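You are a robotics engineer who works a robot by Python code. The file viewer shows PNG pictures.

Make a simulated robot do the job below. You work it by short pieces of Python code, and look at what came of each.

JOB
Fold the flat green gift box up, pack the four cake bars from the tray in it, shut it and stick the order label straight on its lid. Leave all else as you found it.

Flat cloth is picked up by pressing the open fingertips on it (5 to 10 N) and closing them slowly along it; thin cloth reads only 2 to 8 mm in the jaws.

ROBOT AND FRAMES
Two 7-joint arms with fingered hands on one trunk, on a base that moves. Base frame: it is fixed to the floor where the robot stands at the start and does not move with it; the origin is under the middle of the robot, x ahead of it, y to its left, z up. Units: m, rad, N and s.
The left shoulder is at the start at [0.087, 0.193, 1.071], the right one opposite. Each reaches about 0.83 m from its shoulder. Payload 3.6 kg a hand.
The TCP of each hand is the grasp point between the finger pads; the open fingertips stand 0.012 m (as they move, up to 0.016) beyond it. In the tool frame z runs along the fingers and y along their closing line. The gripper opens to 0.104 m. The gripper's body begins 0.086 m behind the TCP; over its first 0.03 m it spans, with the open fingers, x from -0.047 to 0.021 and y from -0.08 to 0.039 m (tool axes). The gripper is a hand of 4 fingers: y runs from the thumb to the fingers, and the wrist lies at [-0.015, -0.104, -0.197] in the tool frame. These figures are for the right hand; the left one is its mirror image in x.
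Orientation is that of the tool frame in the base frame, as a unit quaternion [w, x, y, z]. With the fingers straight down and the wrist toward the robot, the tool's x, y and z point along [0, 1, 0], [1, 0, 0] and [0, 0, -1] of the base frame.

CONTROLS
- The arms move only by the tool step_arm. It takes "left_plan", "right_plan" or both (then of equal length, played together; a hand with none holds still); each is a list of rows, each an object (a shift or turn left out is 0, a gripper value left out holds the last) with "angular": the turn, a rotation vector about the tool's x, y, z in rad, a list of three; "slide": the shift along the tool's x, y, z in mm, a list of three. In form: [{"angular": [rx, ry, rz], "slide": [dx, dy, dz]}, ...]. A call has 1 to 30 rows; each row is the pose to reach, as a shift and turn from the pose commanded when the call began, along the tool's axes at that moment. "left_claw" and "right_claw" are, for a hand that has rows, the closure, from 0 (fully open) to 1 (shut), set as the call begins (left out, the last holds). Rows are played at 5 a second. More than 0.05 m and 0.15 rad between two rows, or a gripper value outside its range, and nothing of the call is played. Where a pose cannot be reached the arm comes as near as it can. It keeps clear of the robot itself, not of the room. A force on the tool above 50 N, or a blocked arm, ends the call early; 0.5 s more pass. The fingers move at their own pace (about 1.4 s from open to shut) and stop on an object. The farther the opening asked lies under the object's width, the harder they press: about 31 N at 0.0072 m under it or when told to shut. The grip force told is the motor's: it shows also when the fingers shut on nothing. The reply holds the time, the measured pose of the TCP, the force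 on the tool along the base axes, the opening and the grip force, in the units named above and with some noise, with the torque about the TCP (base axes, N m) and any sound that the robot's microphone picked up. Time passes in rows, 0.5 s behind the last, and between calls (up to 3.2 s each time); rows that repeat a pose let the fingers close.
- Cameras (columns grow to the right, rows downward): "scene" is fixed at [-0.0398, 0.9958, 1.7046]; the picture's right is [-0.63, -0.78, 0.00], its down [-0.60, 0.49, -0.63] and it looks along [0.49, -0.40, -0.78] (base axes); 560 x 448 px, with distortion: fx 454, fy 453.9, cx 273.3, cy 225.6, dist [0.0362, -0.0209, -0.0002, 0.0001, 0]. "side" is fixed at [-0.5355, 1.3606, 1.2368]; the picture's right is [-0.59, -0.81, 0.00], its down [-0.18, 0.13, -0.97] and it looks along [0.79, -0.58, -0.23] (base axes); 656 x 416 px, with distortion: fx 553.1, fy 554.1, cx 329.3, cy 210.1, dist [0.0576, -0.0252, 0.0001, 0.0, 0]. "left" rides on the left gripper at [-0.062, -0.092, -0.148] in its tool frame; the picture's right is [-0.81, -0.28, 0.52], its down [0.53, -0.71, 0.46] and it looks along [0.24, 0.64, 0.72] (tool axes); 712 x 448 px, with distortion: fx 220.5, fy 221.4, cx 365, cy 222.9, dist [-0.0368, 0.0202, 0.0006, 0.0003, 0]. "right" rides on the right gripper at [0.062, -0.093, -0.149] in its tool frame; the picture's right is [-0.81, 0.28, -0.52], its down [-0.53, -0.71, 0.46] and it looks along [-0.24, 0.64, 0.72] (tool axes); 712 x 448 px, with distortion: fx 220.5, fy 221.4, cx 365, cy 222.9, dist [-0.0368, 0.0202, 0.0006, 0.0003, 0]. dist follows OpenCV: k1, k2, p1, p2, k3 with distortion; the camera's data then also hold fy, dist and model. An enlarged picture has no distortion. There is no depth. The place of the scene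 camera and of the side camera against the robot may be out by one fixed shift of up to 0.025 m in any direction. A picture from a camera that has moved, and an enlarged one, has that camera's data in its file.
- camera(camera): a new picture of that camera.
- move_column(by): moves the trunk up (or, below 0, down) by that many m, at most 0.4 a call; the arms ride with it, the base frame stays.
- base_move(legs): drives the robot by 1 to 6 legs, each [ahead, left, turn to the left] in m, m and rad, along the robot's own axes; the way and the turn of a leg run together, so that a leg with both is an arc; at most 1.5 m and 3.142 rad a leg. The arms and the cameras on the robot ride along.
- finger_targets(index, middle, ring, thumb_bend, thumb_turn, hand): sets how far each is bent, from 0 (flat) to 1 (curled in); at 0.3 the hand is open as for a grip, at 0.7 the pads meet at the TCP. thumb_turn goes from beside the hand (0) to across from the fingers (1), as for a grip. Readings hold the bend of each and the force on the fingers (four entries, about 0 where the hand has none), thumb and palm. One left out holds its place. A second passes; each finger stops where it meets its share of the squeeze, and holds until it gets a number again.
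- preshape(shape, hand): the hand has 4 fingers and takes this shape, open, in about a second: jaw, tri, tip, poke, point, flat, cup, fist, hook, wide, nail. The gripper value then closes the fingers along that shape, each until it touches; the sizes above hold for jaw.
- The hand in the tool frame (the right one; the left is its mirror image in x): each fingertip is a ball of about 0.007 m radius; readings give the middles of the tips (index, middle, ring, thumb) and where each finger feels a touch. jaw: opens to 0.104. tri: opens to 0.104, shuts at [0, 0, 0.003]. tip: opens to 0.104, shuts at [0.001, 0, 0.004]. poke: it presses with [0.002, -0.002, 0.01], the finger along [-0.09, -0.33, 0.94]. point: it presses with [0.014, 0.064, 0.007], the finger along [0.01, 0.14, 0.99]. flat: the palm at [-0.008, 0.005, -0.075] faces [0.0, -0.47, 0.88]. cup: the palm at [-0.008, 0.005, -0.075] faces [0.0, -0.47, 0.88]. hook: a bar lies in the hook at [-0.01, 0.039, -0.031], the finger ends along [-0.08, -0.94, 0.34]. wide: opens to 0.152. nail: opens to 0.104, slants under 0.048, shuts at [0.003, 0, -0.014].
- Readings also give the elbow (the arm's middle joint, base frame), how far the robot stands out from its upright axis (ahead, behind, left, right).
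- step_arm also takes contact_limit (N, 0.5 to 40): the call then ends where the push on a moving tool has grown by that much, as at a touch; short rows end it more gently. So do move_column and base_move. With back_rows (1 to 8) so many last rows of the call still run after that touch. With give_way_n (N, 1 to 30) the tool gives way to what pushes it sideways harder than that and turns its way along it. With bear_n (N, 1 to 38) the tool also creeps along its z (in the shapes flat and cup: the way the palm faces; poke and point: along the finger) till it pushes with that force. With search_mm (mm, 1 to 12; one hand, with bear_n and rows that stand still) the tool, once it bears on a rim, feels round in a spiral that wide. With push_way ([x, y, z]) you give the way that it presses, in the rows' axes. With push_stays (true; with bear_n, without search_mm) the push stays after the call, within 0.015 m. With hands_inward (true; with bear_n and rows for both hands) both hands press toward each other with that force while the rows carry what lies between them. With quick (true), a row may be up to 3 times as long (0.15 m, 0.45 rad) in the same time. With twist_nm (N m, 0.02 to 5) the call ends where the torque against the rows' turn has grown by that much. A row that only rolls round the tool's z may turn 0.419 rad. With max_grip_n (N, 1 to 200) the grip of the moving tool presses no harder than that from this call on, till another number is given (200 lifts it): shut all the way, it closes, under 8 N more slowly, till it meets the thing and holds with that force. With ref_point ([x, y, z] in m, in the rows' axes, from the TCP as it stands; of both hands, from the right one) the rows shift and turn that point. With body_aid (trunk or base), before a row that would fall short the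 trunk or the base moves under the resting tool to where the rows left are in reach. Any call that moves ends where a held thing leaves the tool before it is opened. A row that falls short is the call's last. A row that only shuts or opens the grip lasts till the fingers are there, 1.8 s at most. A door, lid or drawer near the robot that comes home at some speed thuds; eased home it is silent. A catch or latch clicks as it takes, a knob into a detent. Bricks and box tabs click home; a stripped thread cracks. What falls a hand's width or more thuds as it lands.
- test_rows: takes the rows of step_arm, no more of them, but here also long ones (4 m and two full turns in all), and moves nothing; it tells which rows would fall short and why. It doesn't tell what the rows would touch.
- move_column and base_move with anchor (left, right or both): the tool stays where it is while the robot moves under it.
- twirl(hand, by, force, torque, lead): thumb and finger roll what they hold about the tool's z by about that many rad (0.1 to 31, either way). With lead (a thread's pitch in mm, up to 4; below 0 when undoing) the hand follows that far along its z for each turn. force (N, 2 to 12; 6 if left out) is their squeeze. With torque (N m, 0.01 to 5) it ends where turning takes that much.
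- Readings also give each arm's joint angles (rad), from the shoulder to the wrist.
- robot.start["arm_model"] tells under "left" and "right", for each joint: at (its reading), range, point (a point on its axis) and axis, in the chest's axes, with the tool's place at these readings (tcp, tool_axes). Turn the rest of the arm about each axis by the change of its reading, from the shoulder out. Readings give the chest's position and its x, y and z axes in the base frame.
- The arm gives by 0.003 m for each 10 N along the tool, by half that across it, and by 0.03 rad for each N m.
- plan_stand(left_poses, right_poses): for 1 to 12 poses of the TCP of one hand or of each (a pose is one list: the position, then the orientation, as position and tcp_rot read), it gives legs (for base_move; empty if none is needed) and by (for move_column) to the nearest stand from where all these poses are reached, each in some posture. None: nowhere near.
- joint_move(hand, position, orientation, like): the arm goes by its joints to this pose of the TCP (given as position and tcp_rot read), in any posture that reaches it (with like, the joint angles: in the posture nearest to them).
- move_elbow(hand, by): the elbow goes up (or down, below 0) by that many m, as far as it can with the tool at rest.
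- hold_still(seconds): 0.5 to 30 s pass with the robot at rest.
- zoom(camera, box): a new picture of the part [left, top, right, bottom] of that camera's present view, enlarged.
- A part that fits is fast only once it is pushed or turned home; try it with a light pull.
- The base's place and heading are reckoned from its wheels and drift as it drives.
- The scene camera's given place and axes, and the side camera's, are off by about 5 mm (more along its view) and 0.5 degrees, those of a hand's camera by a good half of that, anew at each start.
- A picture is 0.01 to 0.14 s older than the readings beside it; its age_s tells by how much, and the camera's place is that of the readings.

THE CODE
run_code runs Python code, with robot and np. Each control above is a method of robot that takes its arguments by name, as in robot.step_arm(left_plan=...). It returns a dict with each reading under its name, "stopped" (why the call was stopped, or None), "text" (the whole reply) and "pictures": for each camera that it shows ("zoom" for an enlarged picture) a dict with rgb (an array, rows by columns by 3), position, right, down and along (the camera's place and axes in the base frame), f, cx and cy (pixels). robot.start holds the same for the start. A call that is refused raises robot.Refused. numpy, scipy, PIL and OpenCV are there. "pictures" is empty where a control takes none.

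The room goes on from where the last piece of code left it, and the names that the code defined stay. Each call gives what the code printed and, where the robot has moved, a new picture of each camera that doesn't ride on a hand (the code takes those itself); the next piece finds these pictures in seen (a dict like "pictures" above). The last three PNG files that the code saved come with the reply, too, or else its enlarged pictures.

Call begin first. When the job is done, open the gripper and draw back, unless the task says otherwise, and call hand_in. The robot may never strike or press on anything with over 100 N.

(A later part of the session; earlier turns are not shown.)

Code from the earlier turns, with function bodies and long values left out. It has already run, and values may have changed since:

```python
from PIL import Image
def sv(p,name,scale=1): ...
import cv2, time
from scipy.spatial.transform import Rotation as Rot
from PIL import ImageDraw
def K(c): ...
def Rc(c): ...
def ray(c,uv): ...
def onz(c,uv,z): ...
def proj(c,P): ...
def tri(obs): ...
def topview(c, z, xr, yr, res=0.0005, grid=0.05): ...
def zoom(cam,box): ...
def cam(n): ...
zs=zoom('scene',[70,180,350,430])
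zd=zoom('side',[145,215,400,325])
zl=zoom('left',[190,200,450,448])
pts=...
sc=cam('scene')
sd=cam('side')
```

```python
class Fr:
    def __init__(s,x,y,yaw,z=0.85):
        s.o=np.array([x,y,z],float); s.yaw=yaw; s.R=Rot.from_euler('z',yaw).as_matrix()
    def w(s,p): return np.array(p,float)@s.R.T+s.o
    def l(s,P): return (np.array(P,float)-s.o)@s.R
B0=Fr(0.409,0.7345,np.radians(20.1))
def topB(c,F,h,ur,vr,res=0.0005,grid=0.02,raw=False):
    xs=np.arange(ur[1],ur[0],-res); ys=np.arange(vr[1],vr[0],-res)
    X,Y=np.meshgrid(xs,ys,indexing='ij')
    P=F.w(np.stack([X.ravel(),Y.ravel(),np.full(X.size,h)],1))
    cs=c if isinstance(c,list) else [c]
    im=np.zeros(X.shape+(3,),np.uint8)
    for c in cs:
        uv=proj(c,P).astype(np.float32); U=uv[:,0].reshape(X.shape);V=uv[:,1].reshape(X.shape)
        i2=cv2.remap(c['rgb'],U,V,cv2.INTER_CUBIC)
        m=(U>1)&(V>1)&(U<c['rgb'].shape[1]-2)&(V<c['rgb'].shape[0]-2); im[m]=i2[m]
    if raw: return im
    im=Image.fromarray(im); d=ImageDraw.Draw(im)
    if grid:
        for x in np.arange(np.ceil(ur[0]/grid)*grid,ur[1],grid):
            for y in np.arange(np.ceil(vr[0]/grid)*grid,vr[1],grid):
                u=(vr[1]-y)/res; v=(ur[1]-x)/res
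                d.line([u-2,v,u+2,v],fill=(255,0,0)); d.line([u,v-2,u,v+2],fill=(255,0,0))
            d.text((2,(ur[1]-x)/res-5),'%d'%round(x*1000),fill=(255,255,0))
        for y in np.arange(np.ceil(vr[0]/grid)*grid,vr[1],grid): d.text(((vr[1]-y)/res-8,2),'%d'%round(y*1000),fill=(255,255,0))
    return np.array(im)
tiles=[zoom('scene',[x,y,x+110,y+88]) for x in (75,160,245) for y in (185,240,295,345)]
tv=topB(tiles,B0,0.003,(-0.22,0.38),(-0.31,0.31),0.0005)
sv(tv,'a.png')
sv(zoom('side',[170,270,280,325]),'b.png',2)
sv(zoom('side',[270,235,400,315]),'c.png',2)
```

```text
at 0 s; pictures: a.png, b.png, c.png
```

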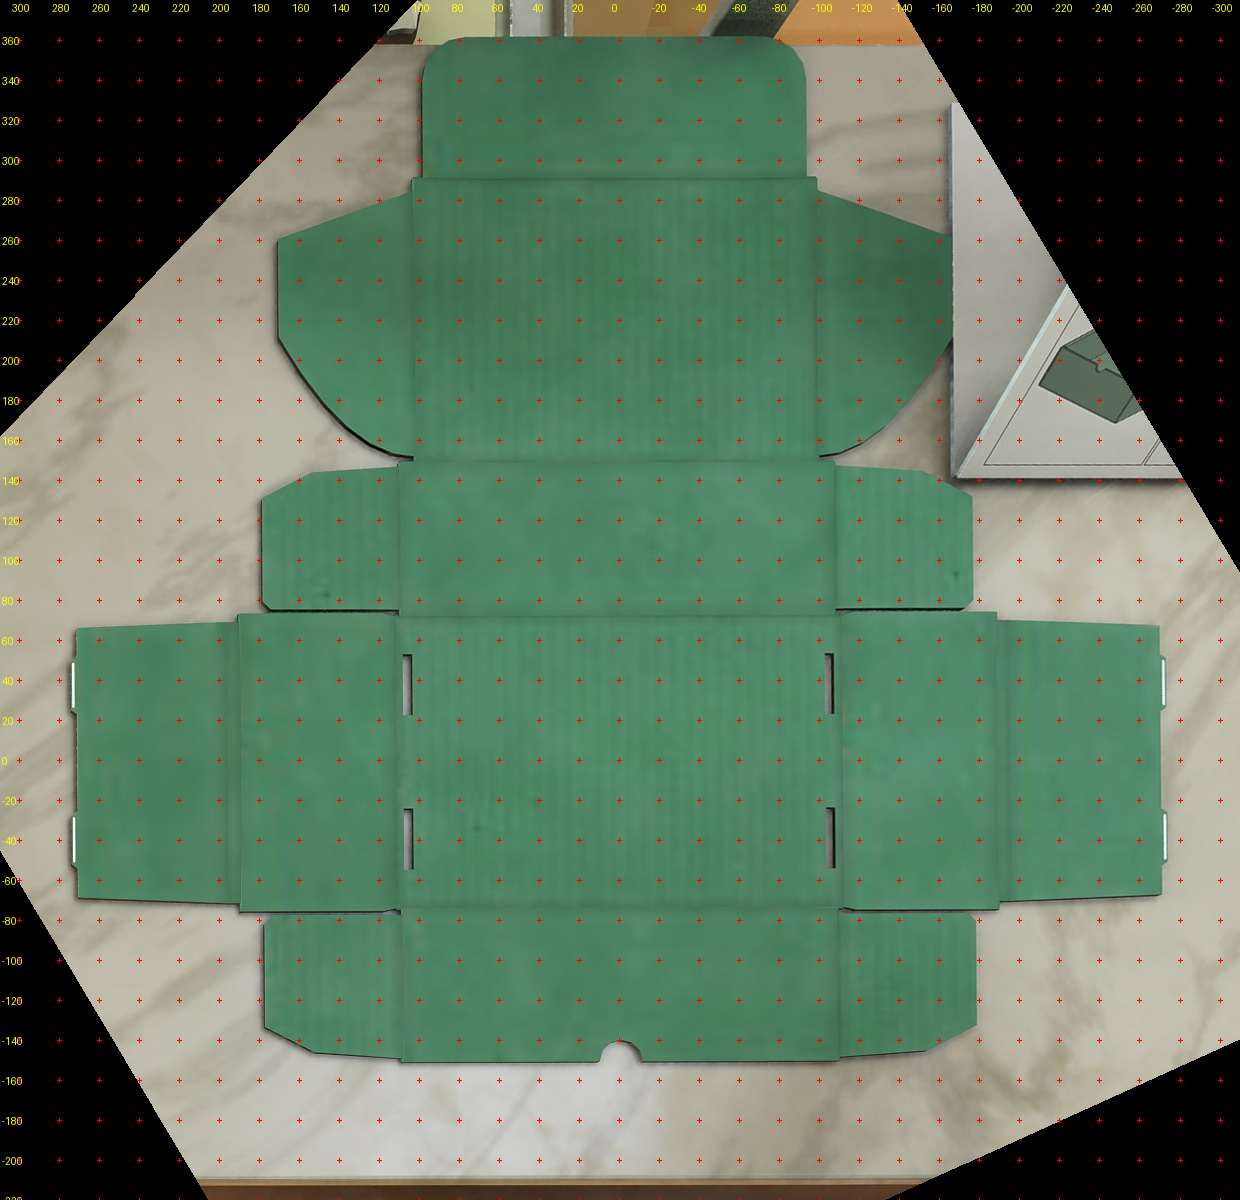

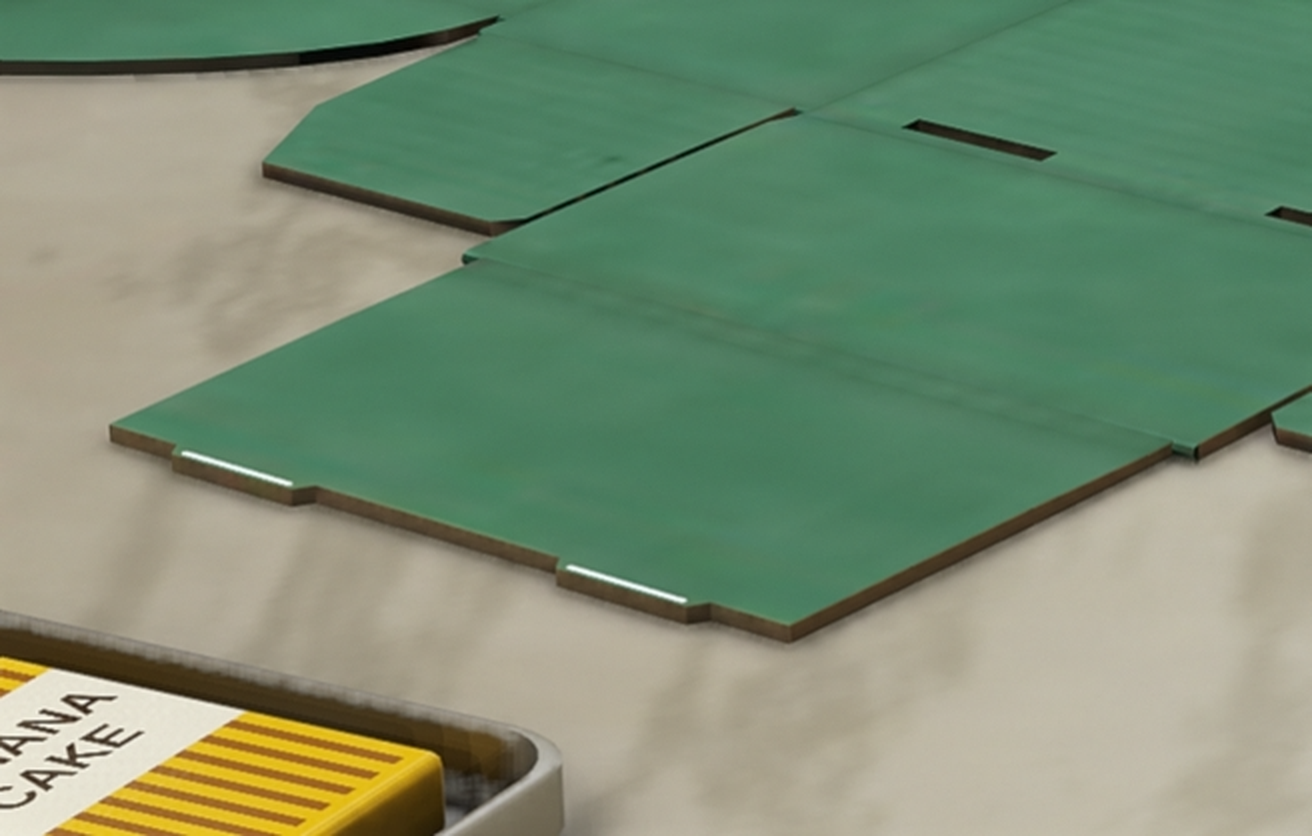

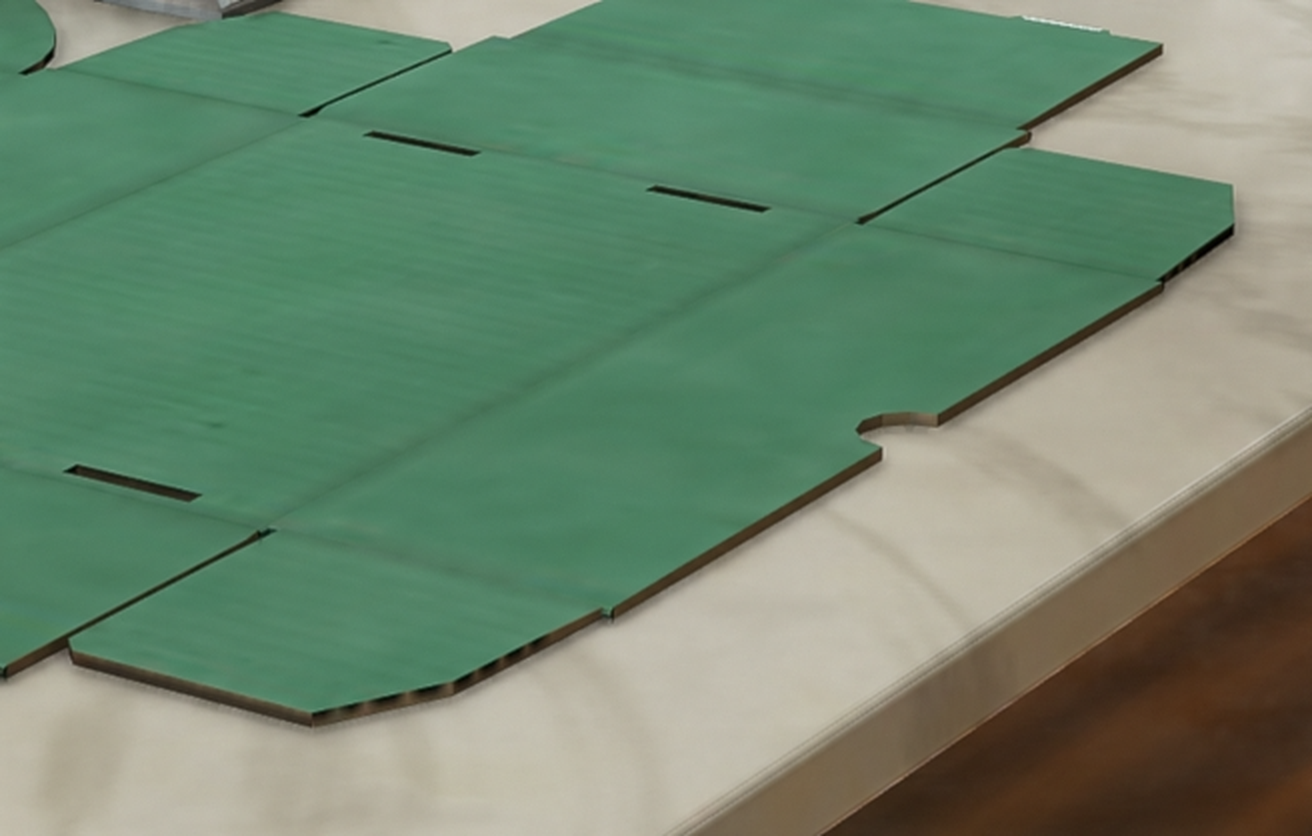

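```python
S={}
def upd(r):
    global S
    S=r; return r
def brief(r):
    for h in ('left','right'):
        print(h,np.round(r[h+'_position'],4),np.round(r[h+'_tcp_rot'],3),'F',r[h+'_wrist_force'],'q',r[h+'_joint angles'],'el',r[h+'_elbow'])
    print('stopped',r['stopped'],'base',r['robot x, y, heading'],'chest',r['chest position'],r['chest axes'][0],'travel',r['trunk travel left (down, up)'],'out',r['stands out'])
r=upd(robot.move_column(by=0.2)); print(r['text'])
```

```text
time: 3.1
left_position: [0.3507, 0.4626, 1.2562]
left_tcp_rot: [-0.001, 0.707, 0.707, -0.002]
left_wrist_force: [0.1, -0.1, -0.4]
left_ft_torque: [-0.04, 0.0, -0.02]
left_opening: 0.1035
left_gripper_force: 0.0
left_shape: jaw
left_bend: [0.3, 0.3, 0.3, 0.3, 0.97]
left_finger forces: [0.0, 0.1, 0.1, 0.1, 0.0, 0.0]
left_fingertips: [[-0.0055, 0.0579, 0.0025], [0.0109, 0.0586, 0.0042], [0.0275, 0.06, 0.0001], [-0.0004, -0.0592, 0.0015]]
left_joint angles: [0.496, 1.335, 0.646, 1.892, 1.431, -1.847, 0.182]
left_elbow: [0.0651, 0.5022, 1.2294]
right_position: [0.4206, 0.0224, 1.2963]
right_tcp_rot: [-0.003, 0.707, 0.707, -0.002]
right_wrist_force: [0.3, 0.2, -0.7]
right_ft_torque: [0.0, 0.04, 0.0]
right_opening: 0.1035
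right_gripper_force: 0.0
right_shape: jaw
right_bend: [0.3, 0.3, 0.3, 0.3, 0.97]
right_finger forces: [0.1, 0.0, 0.0, 0.1, 0.1, 0.0]
right_fingertips: [[0.0052, 0.0576, 0.0025], [-0.0108, 0.0593, 0.0036], [-0.0282, 0.0588, 0.0], [0.0001, -0.0593, 0.0028]]
right_joint angles: [2.08, 0.269, -1.096, 1.845, 1.265, -2.004, 1.415]
right_elbow: [0.3287, -0.2523, 1.363]
trunk travel left (down, up): [-0.5, 0.036]
robot x, y, heading: [-0.0007, -0.0012, 0.0]
stands out: [0.496, 0.26, 0.571, 0.315]
chest position: [0.0133, 0.0005, 1.2839]
chest axes: [[0.9642, -0.0001, -0.2651], [0.0, 1.0, -0.0001], [0.2651, 0.0001, 0.9642]]
at 3 s; pictures: scene, side
```

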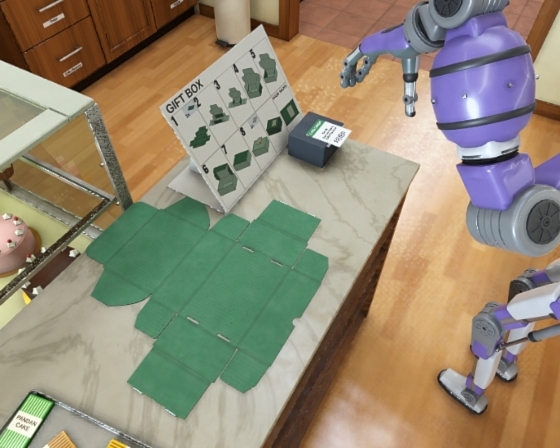

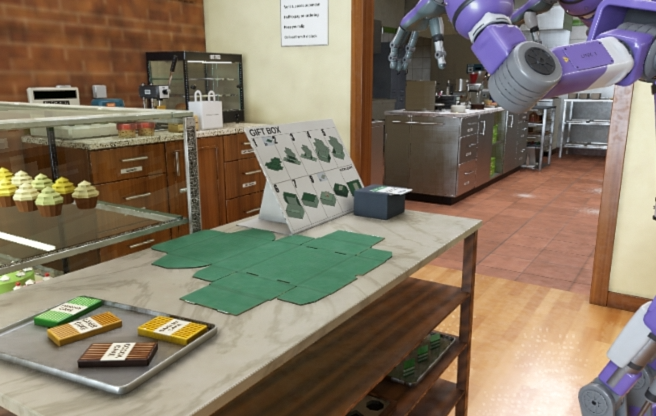

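```python
from scipy.optimize import least_squares
AM=robot.start['arm_model']
def q2R(q): return Rot.from_quat([q[1],q[2],q[3],q[0]]).as_matrix()
def R2q(R):
    q=Rot.from_matrix(R).as_quat(); return [float(q[3]),float(q[0]),float(q[1]),float(q[2])]
def rod(a,t):
    k=np.array([[0,-a[2],a[1]],[a[2],0,-a[0]],[-a[1],a[0],0]]); return np.eye(3)+np.sin(t)*k+(1-np.cos(t))*k@k
MD={}
for h in AM:
    m=AM[h]; ax=np.array(m['axis']); ax/=np.linalg.norm(ax,axis=1)[:,None]
    T=np.array(m['tool_axes']).T; u,s,vt=np.linalg.svd(T)
    MD[h]=dict(at=np.array(m['at']),rg=np.array(m['range']),pt=np.array(m['point']),ax=ax,tcp=np.array(m['tcp']),T=u@vt)
def fk(h,q,full=False):
    m=MD[h]; R=np.eye(3); t=np.zeros(3); P=[];A=[]
    for i in range(7):
        P.append(R@m['pt'][i]+t); A.append(R@m['ax'][i])
        Ri=rod(m['ax'][i],q[i]-m['at'][i]); t=t+R@(m['pt'][i]-Ri@m['pt'][i]); R=R@Ri
    p=R@m['tcp']+t
    return (p,R@m['T'],np.array(P),np.array(A)) if full else (p,R@m['T'])
def chest(r=None):
    r=r or S; return np.array(r['chest position']),np.array(r['chest axes']).T
def ik(h,p,R,q0,ch=None,iters=60,margin=0.03):
    c,C=ch or chest(); pl=C.T@(np.array(p)-c); Rl=C.T@R; m=MD[h]; q=np.array(q0,float)
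    lo=m['rg'][:,0]+margin; hi=m['rg'][:,1]-margin; mid=(lo+hi)/2; sp=(hi-lo)/2
    q=np.clip(q,lo,hi)
    for it in range(iters):
        pp,RR,P,A=fk(h,q,True)
        e=np.r_[pl-pp,0.25*Rot.from_matrix(Rl@RR.T).as_rotvec()]
        J=np.vstack([np.cross(A,pp-P).T,0.25*A.T])
        free=np.ones(7)
        for k in range(3):
            Jf=J*free; Ji=Jf.T@np.linalg.inv(Jf@Jf.T+1e-4*np.eye(6))
            dq=Ji@e
            if it<iters-12: dq=dq+(np.diag(free)-Ji@Jf)@(-0.25*((q-mid)/sp)**5)
            bad=((q+dq<lo)&(dq<0)&(q<=lo+1e-6))|((q+dq>hi)&(dq>0)&(q>=hi-1e-6))
            if not bad.any(): break
            free[bad]=0
        n=np.abs(dq).max()
        if n>0.3: dq*=0.3/n
        q=np.clip(q+dq,lo,hi)
    pp,RR,P,A=fk(h,q,True)
    err=np.linalg.norm(np.r_[pl-pp,0.25*Rot.from_matrix(Rl@RR.T).as_rotvec()])
    return q,err,P@C.T+c
for h in ('left','right'):
    c,C=chest(); p,R,P,A=fk(h,S[h+'_joint angles'],True); print(C@p+c,S[h+'_position']); print((P@C.T+c).round(3))
```

```text
[0.35025772 0.46357086 1.25794762] [0.3507, 0.4626, 1.2562]
[[0.033 0.125 1.279]
 [0.033 0.193 1.279]
 [0.038 0.284 1.257]
 [0.068 0.501 1.229]
 [0.13  0.513 1.302]
 [0.247 0.479 1.456]
 [0.28  0.479 1.412]]
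[0.4194698  0.02228443 1.29844838] [0.4206, 0.0224, 1.2963]
[[ 0.033 -0.124  1.279]
 [ 0.033 -0.192  1.279]
 [ 0.12  -0.217  1.3  ]
 [ 0.328 -0.25   1.365]
 [ 0.343 -0.168  1.414]
 [ 0.316  0.008  1.496]
 [ 0.349  0.008  1.452]]
at 3 s; pictures: none, as the robot has not moved
```

```python
r=upd(robot.base_move(legs=[[0,0,0.351],[0,0.55,0],[0.117,0,0]])); brief(r)
print(B0.l([*r['robot x, y, heading'][:2],0.85]))
```

```text
left [0.0918 1.1193 1.2578] [ 0.     0.572  0.82  -0.001] F [0.5, 0.2, 1.1] q [0.497, 1.337, 0.646, 1.892, 1.433, -1.845, 0.183] el [-0.1853, 1.0567, 1.2295]
right [0.3098 0.7286 1.2978] [-0.001  0.572  0.82  -0.001] F [-0.4, -0.5, 0.0] q [2.082, 0.269, -1.094, 1.845, 1.265, -2.004, 1.414] el [0.3158, 0.4406, 1.3651]
stopped None base [-0.0748, 0.5595, 0.354] chest [-0.065, 0.5683, 1.2817] [0.9053, 0.3325, -0.2642] travel [-0.499, 0.037] out [0.495, 0.26, 0.571, 0.315]
[-0.51447425  0.00192107  0.        ]
at 11 s; pictures: scene, side
```

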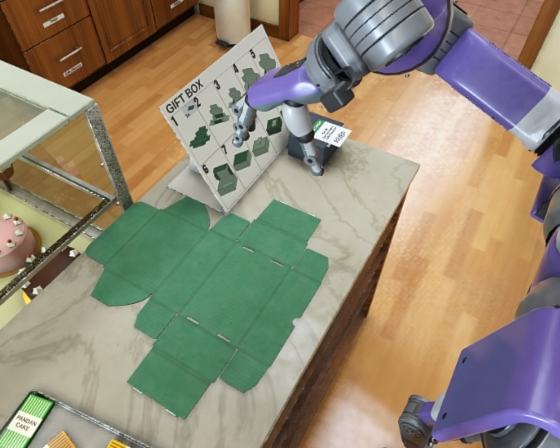

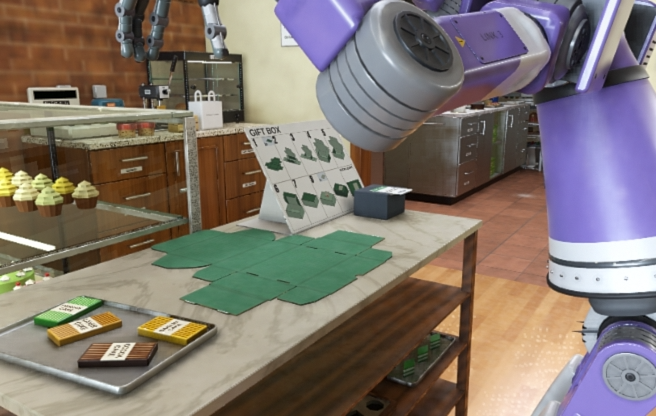

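```python
W=Fr(B0.o[0],B0.o[1],B0.yaw)
def unit(v): v=np.array(v,float); return v/np.linalg.norm(v)
def ori(z,y):
    z=unit(z); y=np.array(y,float); y=unit(y-z*(y@z)); return np.column_stack([np.cross(y,z),y,z])
def Rx(d): return Rot.from_euler('x',d,degrees=True).as_matrix()
def Ry(d): return Rot.from_euler('y',d,degrees=True).as_matrix()
def Rz(d): return Rot.from_euler('z',d,degrees=True).as_matrix()
DOWN=ori((0,0,-1),(1,0,0))
def pose(h,r=None):
    "TCP in work frame: mm, R"
    r=r or S; return W.l(r[h+'_position'])*1000, W.R.T@q2R(r[h+'_tcp_rot'])
def force(h,r=None): r=r or S; return np.array(r[h+'_wrist_force'])@W.R
def tips(h,r=None):
    r=r or S; p,R=pose(h,r); return np.array(r[h+'_fingertips'])*1000@R.T+p
def st(hs=('left','right'),r=None):
    r=r or S
    if isinstance(hs,str): hs=[hs]
    for h in hs:
        p,R=pose(h,r)
        print(f"{h[0].upper()} p{p.round(1)} z{R[:,2].round(2)} y{R[:,1].round(2)} F{force(h,r).round(1)} op {r[h+'_opening']*1000:.1f} g {r[h+'_gripper_force']} ff{r[h+'_finger forces']} q{np.round(r[h+'_joint angles'],2)}")
    if r.get('stopped'): print('  STOP:',r['stopped'])
    for k in r:
        if 'sound' in k or 'heard' in k: print('  ',k,r[k])
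np.set_printoptions(suppress=True,linewidth=200)
def interp(a,b,n):
    rv=Rot.from_matrix(b[1]@a[1].T).as_rotvec()
    return [(a[0]+(b[0]-a[0])*t,Rot.from_rotvec(rv*t).as_matrix()@a[1]) for t in np.arange(1,n+1)/n]
def nsteps(a,b,mm,rad):
    return max(1,int(np.ceil(np.linalg.norm(b[0]-a[0])/mm)),int(np.ceil(np.linalg.norm(Rot.from_matrix(b[1]@a[1].T).as_rotvec())/rad)))
def rows(base,ps):
    p0,R0=base
    return [dict(slide=[float(x) for x in R0.T@(p-p0)],angular=[float(x) for x in Rot.from_matrix(R0.T@R).as_rotvec()]) for p,R in ps]
def fillp(cur,wps):
    out=[]
    for w in wps:
        p=cur[0] if w[0] is None else np.array(w[0],float); R=cur[1] if w[1] is None else w[1]
        cur=(p,R); out.append(cur)
    return out
def aslist(w):
    if w is None: return None
    return [w] if isinstance(w,tuple) else list(w)
LOG=[]
def go(L=None,R=None,mm=30,rad=0.12,lc=None,rc=None,hold=0,quiet=False,**kw):
    "L,R: (p,Rot) or list of them, work frame mm"
    W_={h:fillp(pose(h),aslist(w)) for h,w in (('left',L),('right',R)) if w is not None}
    nw=max(len(w) for w in W_.values())
    for h in W_: W_[h]=[pose(h)]+W_[h]+[W_[h][-1]]*(nw-len(W_[h]))
    P={h:[] for h in W_}
    for i in range(nw):
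        n=max(nsteps(W_[h][i],W_[h][i+1],mm,rad) for h in W_)
        for h in W_: P[h]+=interp(W_[h][i],W_[h][i+1],n)
    for h in P: P[h]+=[P[h][-1]]*hold
    N=len(next(iter(P.values()))); base={h:pose(h) for h in P}; k=0
    while k<N:
        a=dict(kw)
        for h in P:
            a[h+'_plan']=rows(base[h],P[h][k:k+30])
        if lc is not None and 'left' in P: a['left_claw']=float(lc)
        if rc is not None and 'right' in P: a['right_claw']=float(rc)
        r=upd(robot.step_arm(**a)); LOG.append(r['text'])
        ex=extra(r)
        if ex: print('  >>',ex)
        if r['stopped']: break
        k+=30
        for h in P: base[h]=P[h][min(k,N)-1]
    if not quiet: st(list(P))
    return r
KNOWN=('time:','left_','right_','trunk travel','robot x','stands out','chest ')
def extra(r): return ' | '.join(l for l in r['text'].split('\n') if not l.startswith(KNOWN) or 'touch' in l)
def test(h,wps):
    ps=fillp(pose(h),aslist(wps)); r=robot.test_rows(**{h+'_plan':rows(pose(h),ps)}); return r['text']
def ikw(h,p,R,q0=None,ch=None,**k):
    return ik(h,W.w(np.array(p)/1000),W.R@R,q0 if q0 is not None else S[h+'_joint angles'],ch,**k)
def jmove(h,p,R,like=None):
    a=dict(hand=h,position=[float(x) for x in W.w(np.array(p)/1000)],orientation=R2q(W.R@R))
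    if like is not None: a['like']=[float(x) for x in like]
    r=upd(robot.joint_move(**a)); st(h); return r
st()
for h,v in (('left',100),('right',-100)):
    q,e,P=ikw(h,(-50,v,150),DOWN); print(h,q.round(2),e,(W.l(P)*1000).round()[[1,3,6]])
    print(test(h,((-50,v,200),DOWN)))
```

```text
L p[-165.6  470.4  407.8] z[-0. -0. -1.] y[ 1.  0. -0.] F[0.5 0.  1.1] op 103.5 g 0.0 ff[0.0, 0.0, 0.0, 0.0, 0.0, 0.0] q[ 0.5   1.34  0.65  1.89  1.43 -1.84  0.18]
R p[-95.2  28.6 447.8] z[-0.  0. -1.] y[ 1.  0. -0.] F[-0.5 -0.3  0. ] op 104.0 g 0.2 ff[0.0, 0.1, 0.0, 0.0, 0.0, 0.0] q[ 2.08  0.27 -1.09  1.84  1.26 -2.    1.41]
left [ 1.41  0.73 -1.35  2.11  0.64 -1.5   1.31] 2.132303506528248e-16 [[-483.  199.  426.]
 [-252.  387.  328.]
 [-121.  115.  303.]]
every row is in reach
left fingertips at the last pose, as now bent (base frame): [[0.385, 0.825, 1.047], [0.38, 0.841, 1.046], [0.375, 0.858, 1.05], [0.273, 0.791, 1.048]]
right [ 1.52  0.79 -1.48  2.12  0.68 -1.42  1.37] 1.1557179744871967e-16 [[-483. -186.  426.]
 [-254. -387.  354.]
 [-121. -115.  303.]]
every row is in reach
right fingertips at the last pose, as now bent (base frame): [[0.449, 0.649, 1.048], [0.455, 0.633, 1.047], [0.461, 0.617, 1.051], [0.341, 0.603, 1.048]]
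at 11 s; pictures: scene, side
```

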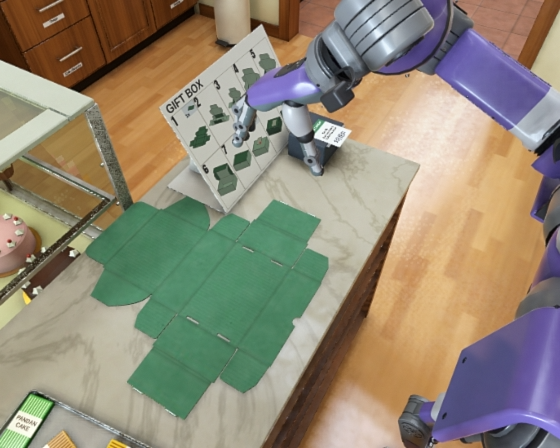

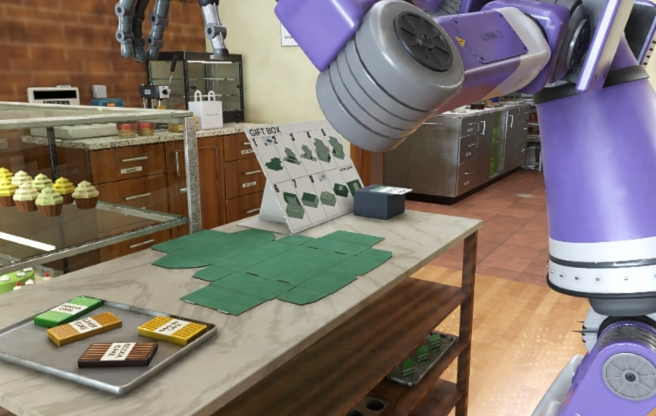

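```python
go(R=((-40,0,130),DOWN),mm=40)
def zat(camn,p,half):
    c=robot.start['pictures'][camn] if camn in('scene','side') else cam(camn)
    P=W.w(np.array(p)/1000); uv=proj(c,P)[0]; d=(P-c['position'])@c['along']; hw=half/1000/d*c['f']
    H,Wd=c['rgb'].shape[:2]; hh=hw*H/Wd
    hw=min(hw,Wd/2-1); hh=min(hh,H/2-1)
    x=np.clip(uv[0],hw,Wd-hw); y=np.clip(uv[1],hh,H-hh)
    return zoom(camn,[x-hw,y-hh,x+hw,y+hh])
def mosaic(ims,cols=2):
    ims=[i['rgb'] if isinstance(i,dict) else i for i in ims]
    h=max(i.shape[0] for i in ims); w=max(i.shape[1] for i in ims); rws=(len(ims)+cols-1)//cols
    M=np.zeros((h*rws,w*cols,3),np.uint8)
    for k,i in enumerate(ims): M[k//cols*h:k//cols*h+i.shape[0],k%cols*w:k%cols*w+i.shape[1]]=i
    return M
ims=[];ims2=[]
for sh in ('jaw','nail','poke','point','flat','hook'):
    r=upd(robot.preshape(shape=sh,hand='right')); print(sh,r['right_bend'],r['right_fingertips'])
    ims.append(zat('side',(-40,0,190),180)); ims2.append(zat('scene',(-40,0,170),150))
sv(mosaic(ims),'a.png'); sv(mosaic(ims2,3),'b.png')
```

```text
>> right joints allow a turn about the tool's z of: [1.92, -3.84]
R p[-38.4  -0.3 129.1] z[-0. -0. -1.] y[ 1.  0. -0.] F[ 0.  -0.5 -1.1] op 104.0 g 0.1 ff[0.1, 0.1, 0.0, 0.1, 0.0, 0.1] q[ 1.65  0.45 -1.69  1.91  0.69 -1.42  1.58]
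jaw [0.3, 0.3, 0.3, 0.3, 0.97] [[0.0052, 0.0576, 0.0025], [-0.0108, 0.0593, 0.0036], [-0.0282, 0.0588, 0.0], [0.0001, -0.0593, 0.0028]]
nail [0.31, 0.9, 0.93, 0.3, 0.97] [[0.0002, 0.0576, 0.0035], [-0.0089, -0.003, -0.042], [-0.0258, -0.0068, -0.0522], [0.0001, -0.0593, 0.0028]]
poke [0.7, 0.92, 0.93, 1.0, 0.91] [[0.002, 0.0011, 0.0025], [-0.0082, -0.0033, -0.0446], [-0.0254, -0.0068, -0.0513], [0.0137, 0.0001, -0.037]]
point [0.28, 0.96, 0.98, 1.0, 0.6] [[0.0133, 0.0603, 0.0029], [-0.0106, -0.0078, -0.0524], [-0.0252, -0.0101, -0.0598], [0.019, 0.0322, -0.0263]]
flat [0.02, 0.04, 0.03, 0.33, 0.14] [[0.0121, 0.0912, -0.0198], [-0.0113, 0.1001, -0.014], [-0.0332, 0.0945, -0.0202], [0.0412, 0.0557, -0.0474]]
hook [0.59, 0.51, 0.54, 0.77, 0.18] [[0.008, 0.0327, -0.0173], [-0.011, 0.0379, -0.0083], [-0.0288, 0.0342, -0.0127], [0.0481, 0.0489, -0.0418]]
at 20 s; pictures: scene, side, a.png, b.png
```

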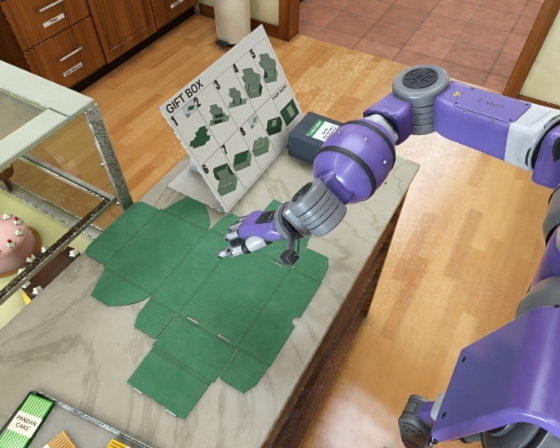

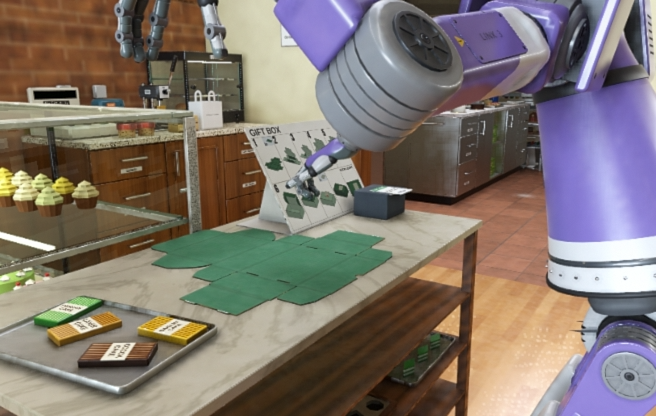

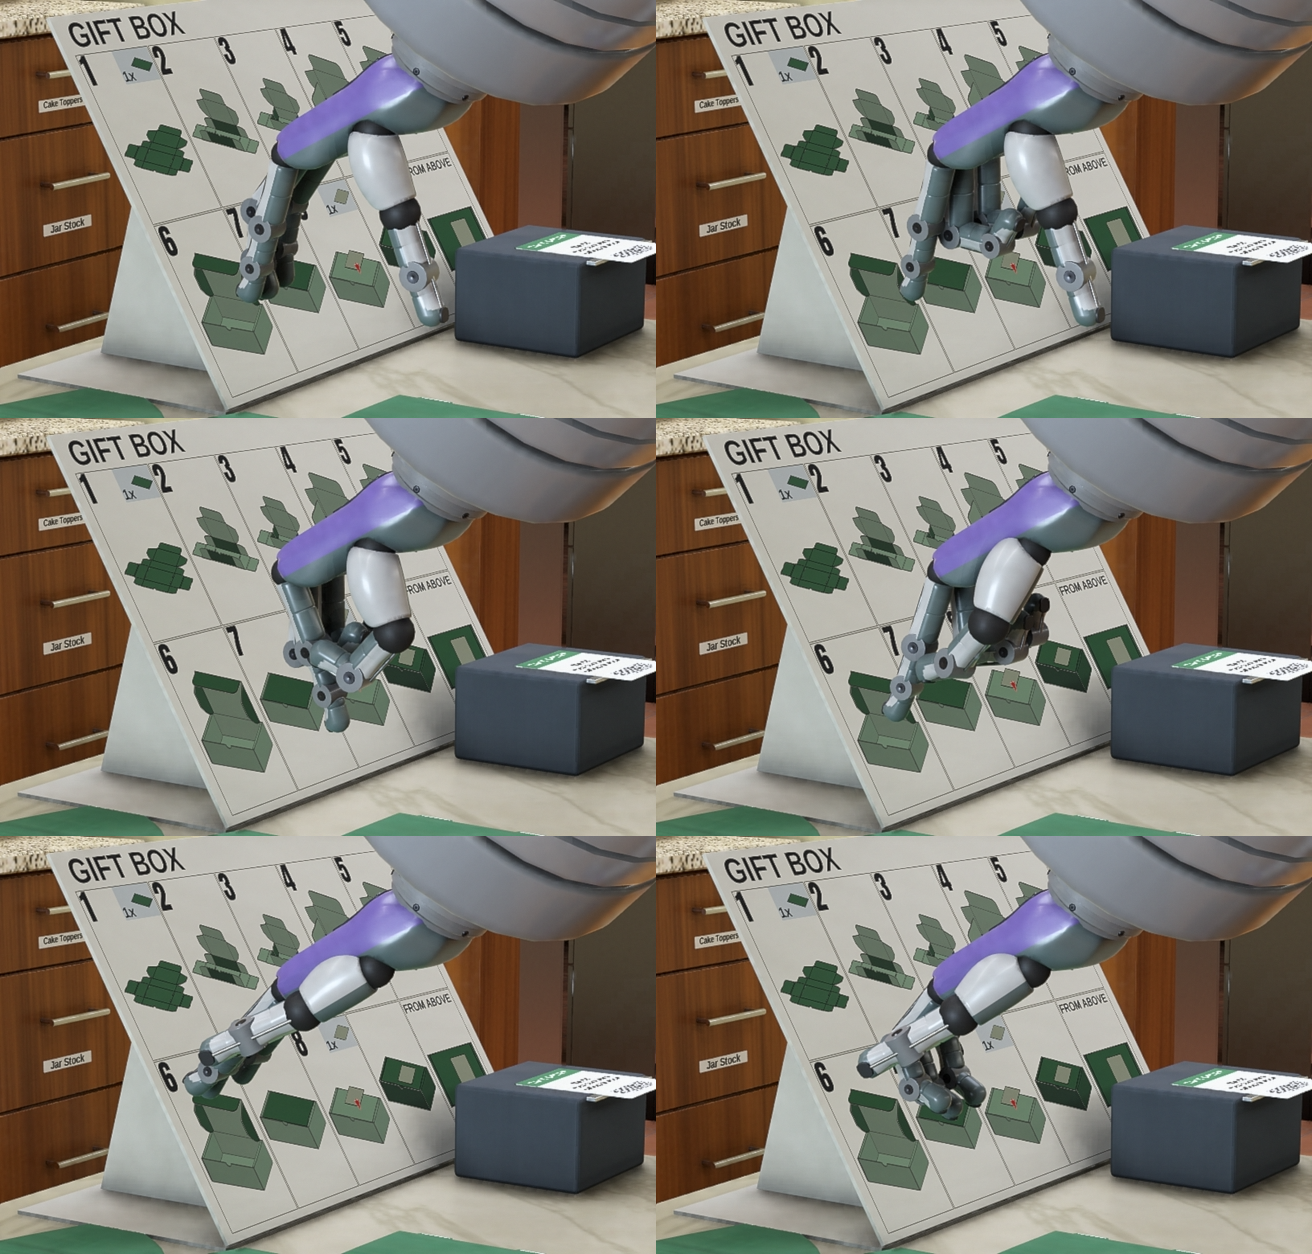

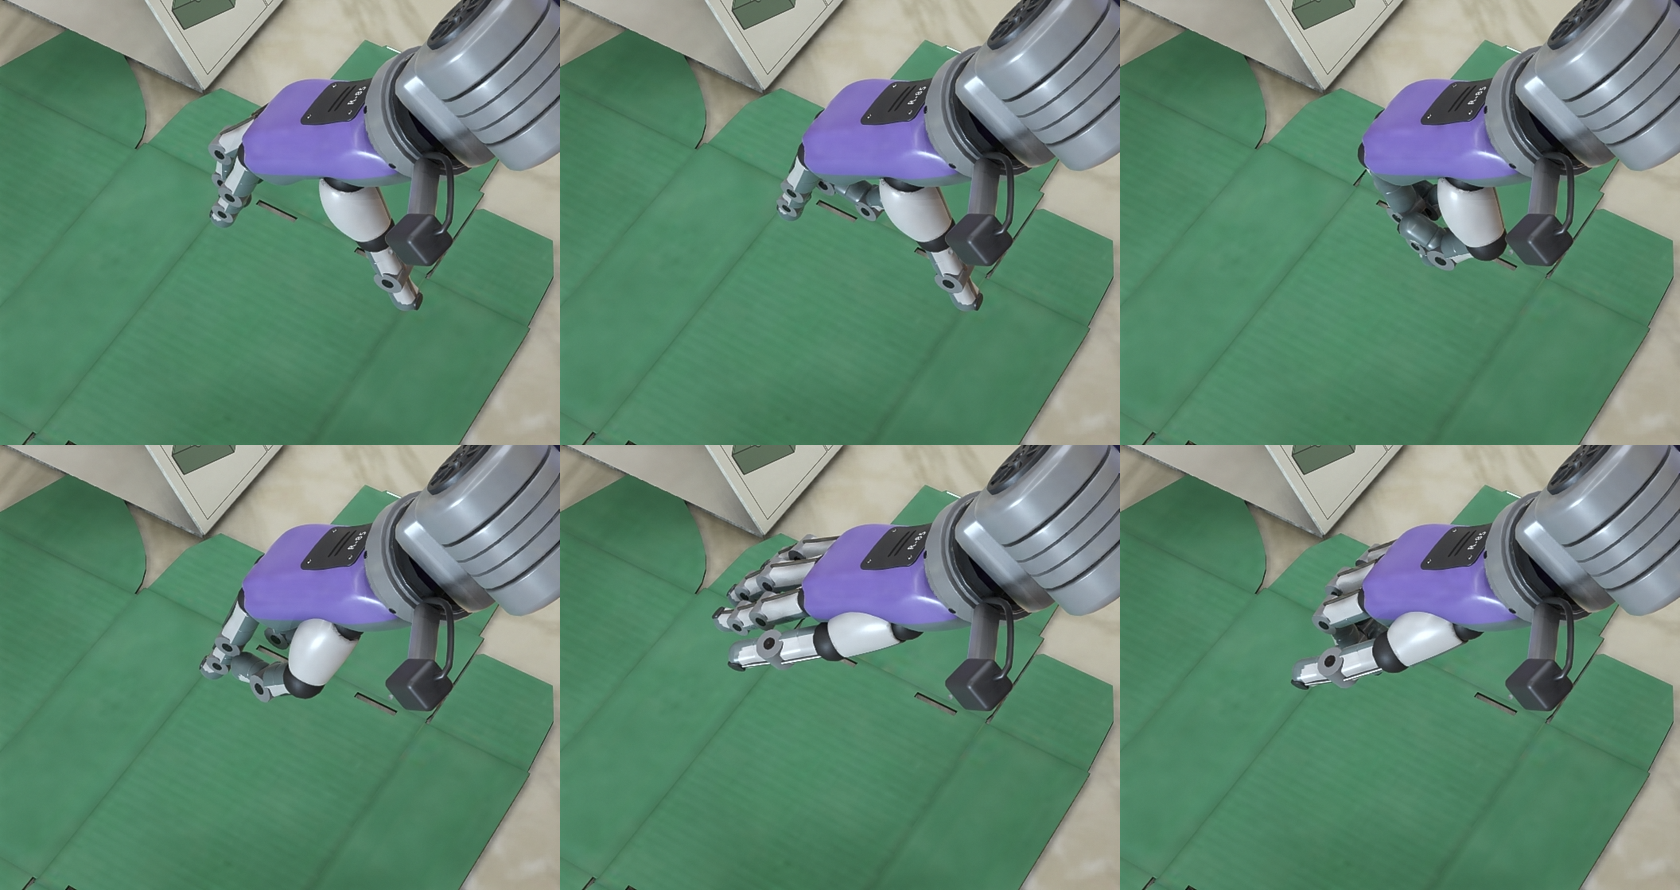

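```python
KNOWN=KNOWN+('right joints allow','left joints allow')
go(R=((-60,60,70),Rz(35)@DOWN),mm=40)
ims=[]
upd(robot.preshape(shape='nail',hand='right'))
for c in (0.0,0.5,0.7,1.0):
    r=go(R=(None,None),rc=c,hold=3,quiet=True); print(c,r['right_opening'],r['right_bend'],r['right_fingertips'])
    ims.append(zat('side',(-60,60,115),110))
upd(robot.preshape(shape='jaw',hand='right'))
for c in (0.5,1.0):
    r=go(R=(None,None),rc=c,hold=3,quiet=True); print(c,r['right_opening'],r['right_bend'],r['right_fingertips'])
    ims.append(zat('side',(-60,60,115),110))
sv(mosaic(ims),'a.png')
print(r['text'])
```

```text
R p[-60.8  61.   73.7] z[ 0. -0. -1.] y[ 0.82  0.57 -0.  ] F[-0.1  0.4  0.2] op 39.9 g 0.1 ff[0.0, 0.0, 0.0, 0.0, 0.2, 0.0] q[ 1.6   0.41 -1.8   1.81  0.68 -0.95  1.12]
0.0 0.1038 [0.3, 0.93, 0.95, 0.3, 0.97] [[0.0002, 0.0582, 0.002], [-0.009, -0.004, -0.0469], [-0.0252, -0.0071, -0.0553], [-0.0004, -0.059, 0.002]]
0.5 0.0522 [0.57, 0.93, 0.95, 0.38, 1.0] [[0.0006, 0.0321, -0.0122], [-0.009, -0.004, -0.0469], [-0.0256, -0.007, -0.0557], [0.001, -0.0345, -0.0125]]
0.7 0.0306 [0.7, 0.93, 0.95, 0.5, 1.0] [[0.0025, 0.0218, -0.0133], [-0.009, -0.004, -0.0469], [-0.0253, -0.0064, -0.0547], [0.0016, -0.0227, -0.0147]]
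1.0 0.0003 [0.77, 0.97, 0.99, 0.52, 1.0] [[0.0044, 0.0028, -0.0143], [-0.0086, -0.0037, -0.0531], [-0.0253, -0.0071, -0.0607], [0.0021, -0.0065, -0.0157]]
0.5 0.0517 [0.5, 0.5, 0.5, 0.5, 1.0] [[0.0067, 0.0331, 0.0037], [-0.0107, 0.0325, 0.0037], [-0.0265, 0.0335, -0.0003], [-0.0003, -0.0326, 0.0018]]
1.0 0.0 [0.72, 0.71, 0.71, 0.76, 1.0] [[0.0066, -0.0008, 0.0033], [-0.0099, 0.0052, 0.0033], [-0.0272, 0.003, 0.0004], [-0.0013, 0.0021, 0.0004]]
time: 35.7
left_position: [0.0926, 1.1199, 1.2578]
left_tcp_rot: [0.0, 0.572, 0.82, -0.001]
left_wrist_force: [-0.1, -0.4, 0.2]
left_mean force: [-0.06, 0.13, -0.09]
left_ft_torque: [-0.03, 0.02, 0.01]
left_opening: 0.1035
left_gripper_force: 0.0
left_shape: jaw
left_bend: [0.3, 0.3, 0.3, 0.3, 0.97]
left_finger forces: [0.1, 0.0, 0.1, 0.1, 0.1, 0.0]
left_fingertips: [[-0.0055, 0.0579, 0.0025], [0.0109, 0.0586, 0.0042], [0.0275, 0.06, 0.0001], [-0.0004, -0.0592, 0.0015]]
left_joint angles: [0.499, 1.339, 0.646, 1.892, 1.433, -1.845, 0.183]
left_elbow: [-0.1868, 1.0568, 1.2282]
right_position: [0.3309, 0.771, 0.9236]
right_tcp_rot: [0.0, 0.302, 0.953, 0.0]
right_wrist_force: [0.0, -0.9, -0.6]
right_mean force: [-0.05, -0.09, 0.11]
right_ft_torque: [-0.01, -0.02, 0.02]
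right_opening: 0.0
right_gripper_force: 31.2
right_shape: jaw
right_bend: [0.72, 0.71, 0.71, 0.76, 1.0]
right_finger forces: [0.0, 0.0, 0.0, 0.0, 0.0, 0.0]
right_fingertips: [[0.0066, -0.0008, 0.0033], [-0.0099, 0.0052, 0.0033], [-0.0272, 0.003, 0.0004], [-0.0013, 0.0021, 0.0004]]
right_joint angles: [1.602, 0.408, -1.798, 1.81, 0.679, -0.953, 1.122]
right_elbow: [0.3247, 0.4021, 1.202]
right joints allow a turn about the tool's z of: [2.793, -0.524]
trunk travel left (down, up): [-0.499, 0.037]
robot x, y, heading: [-0.0746, 0.5596, 0.354]
stands out: [0.509, 0.26, 0.571, 0.352]
chest position: [-0.0639, 0.5682, 1.2818]
chest axes: [[0.905, 0.3324, -0.2656], [-0.3447, 0.9387, 0.0], [0.2493, 0.0916, 0.9641]]
at 36 s; pictures: scene, side, a.png
```

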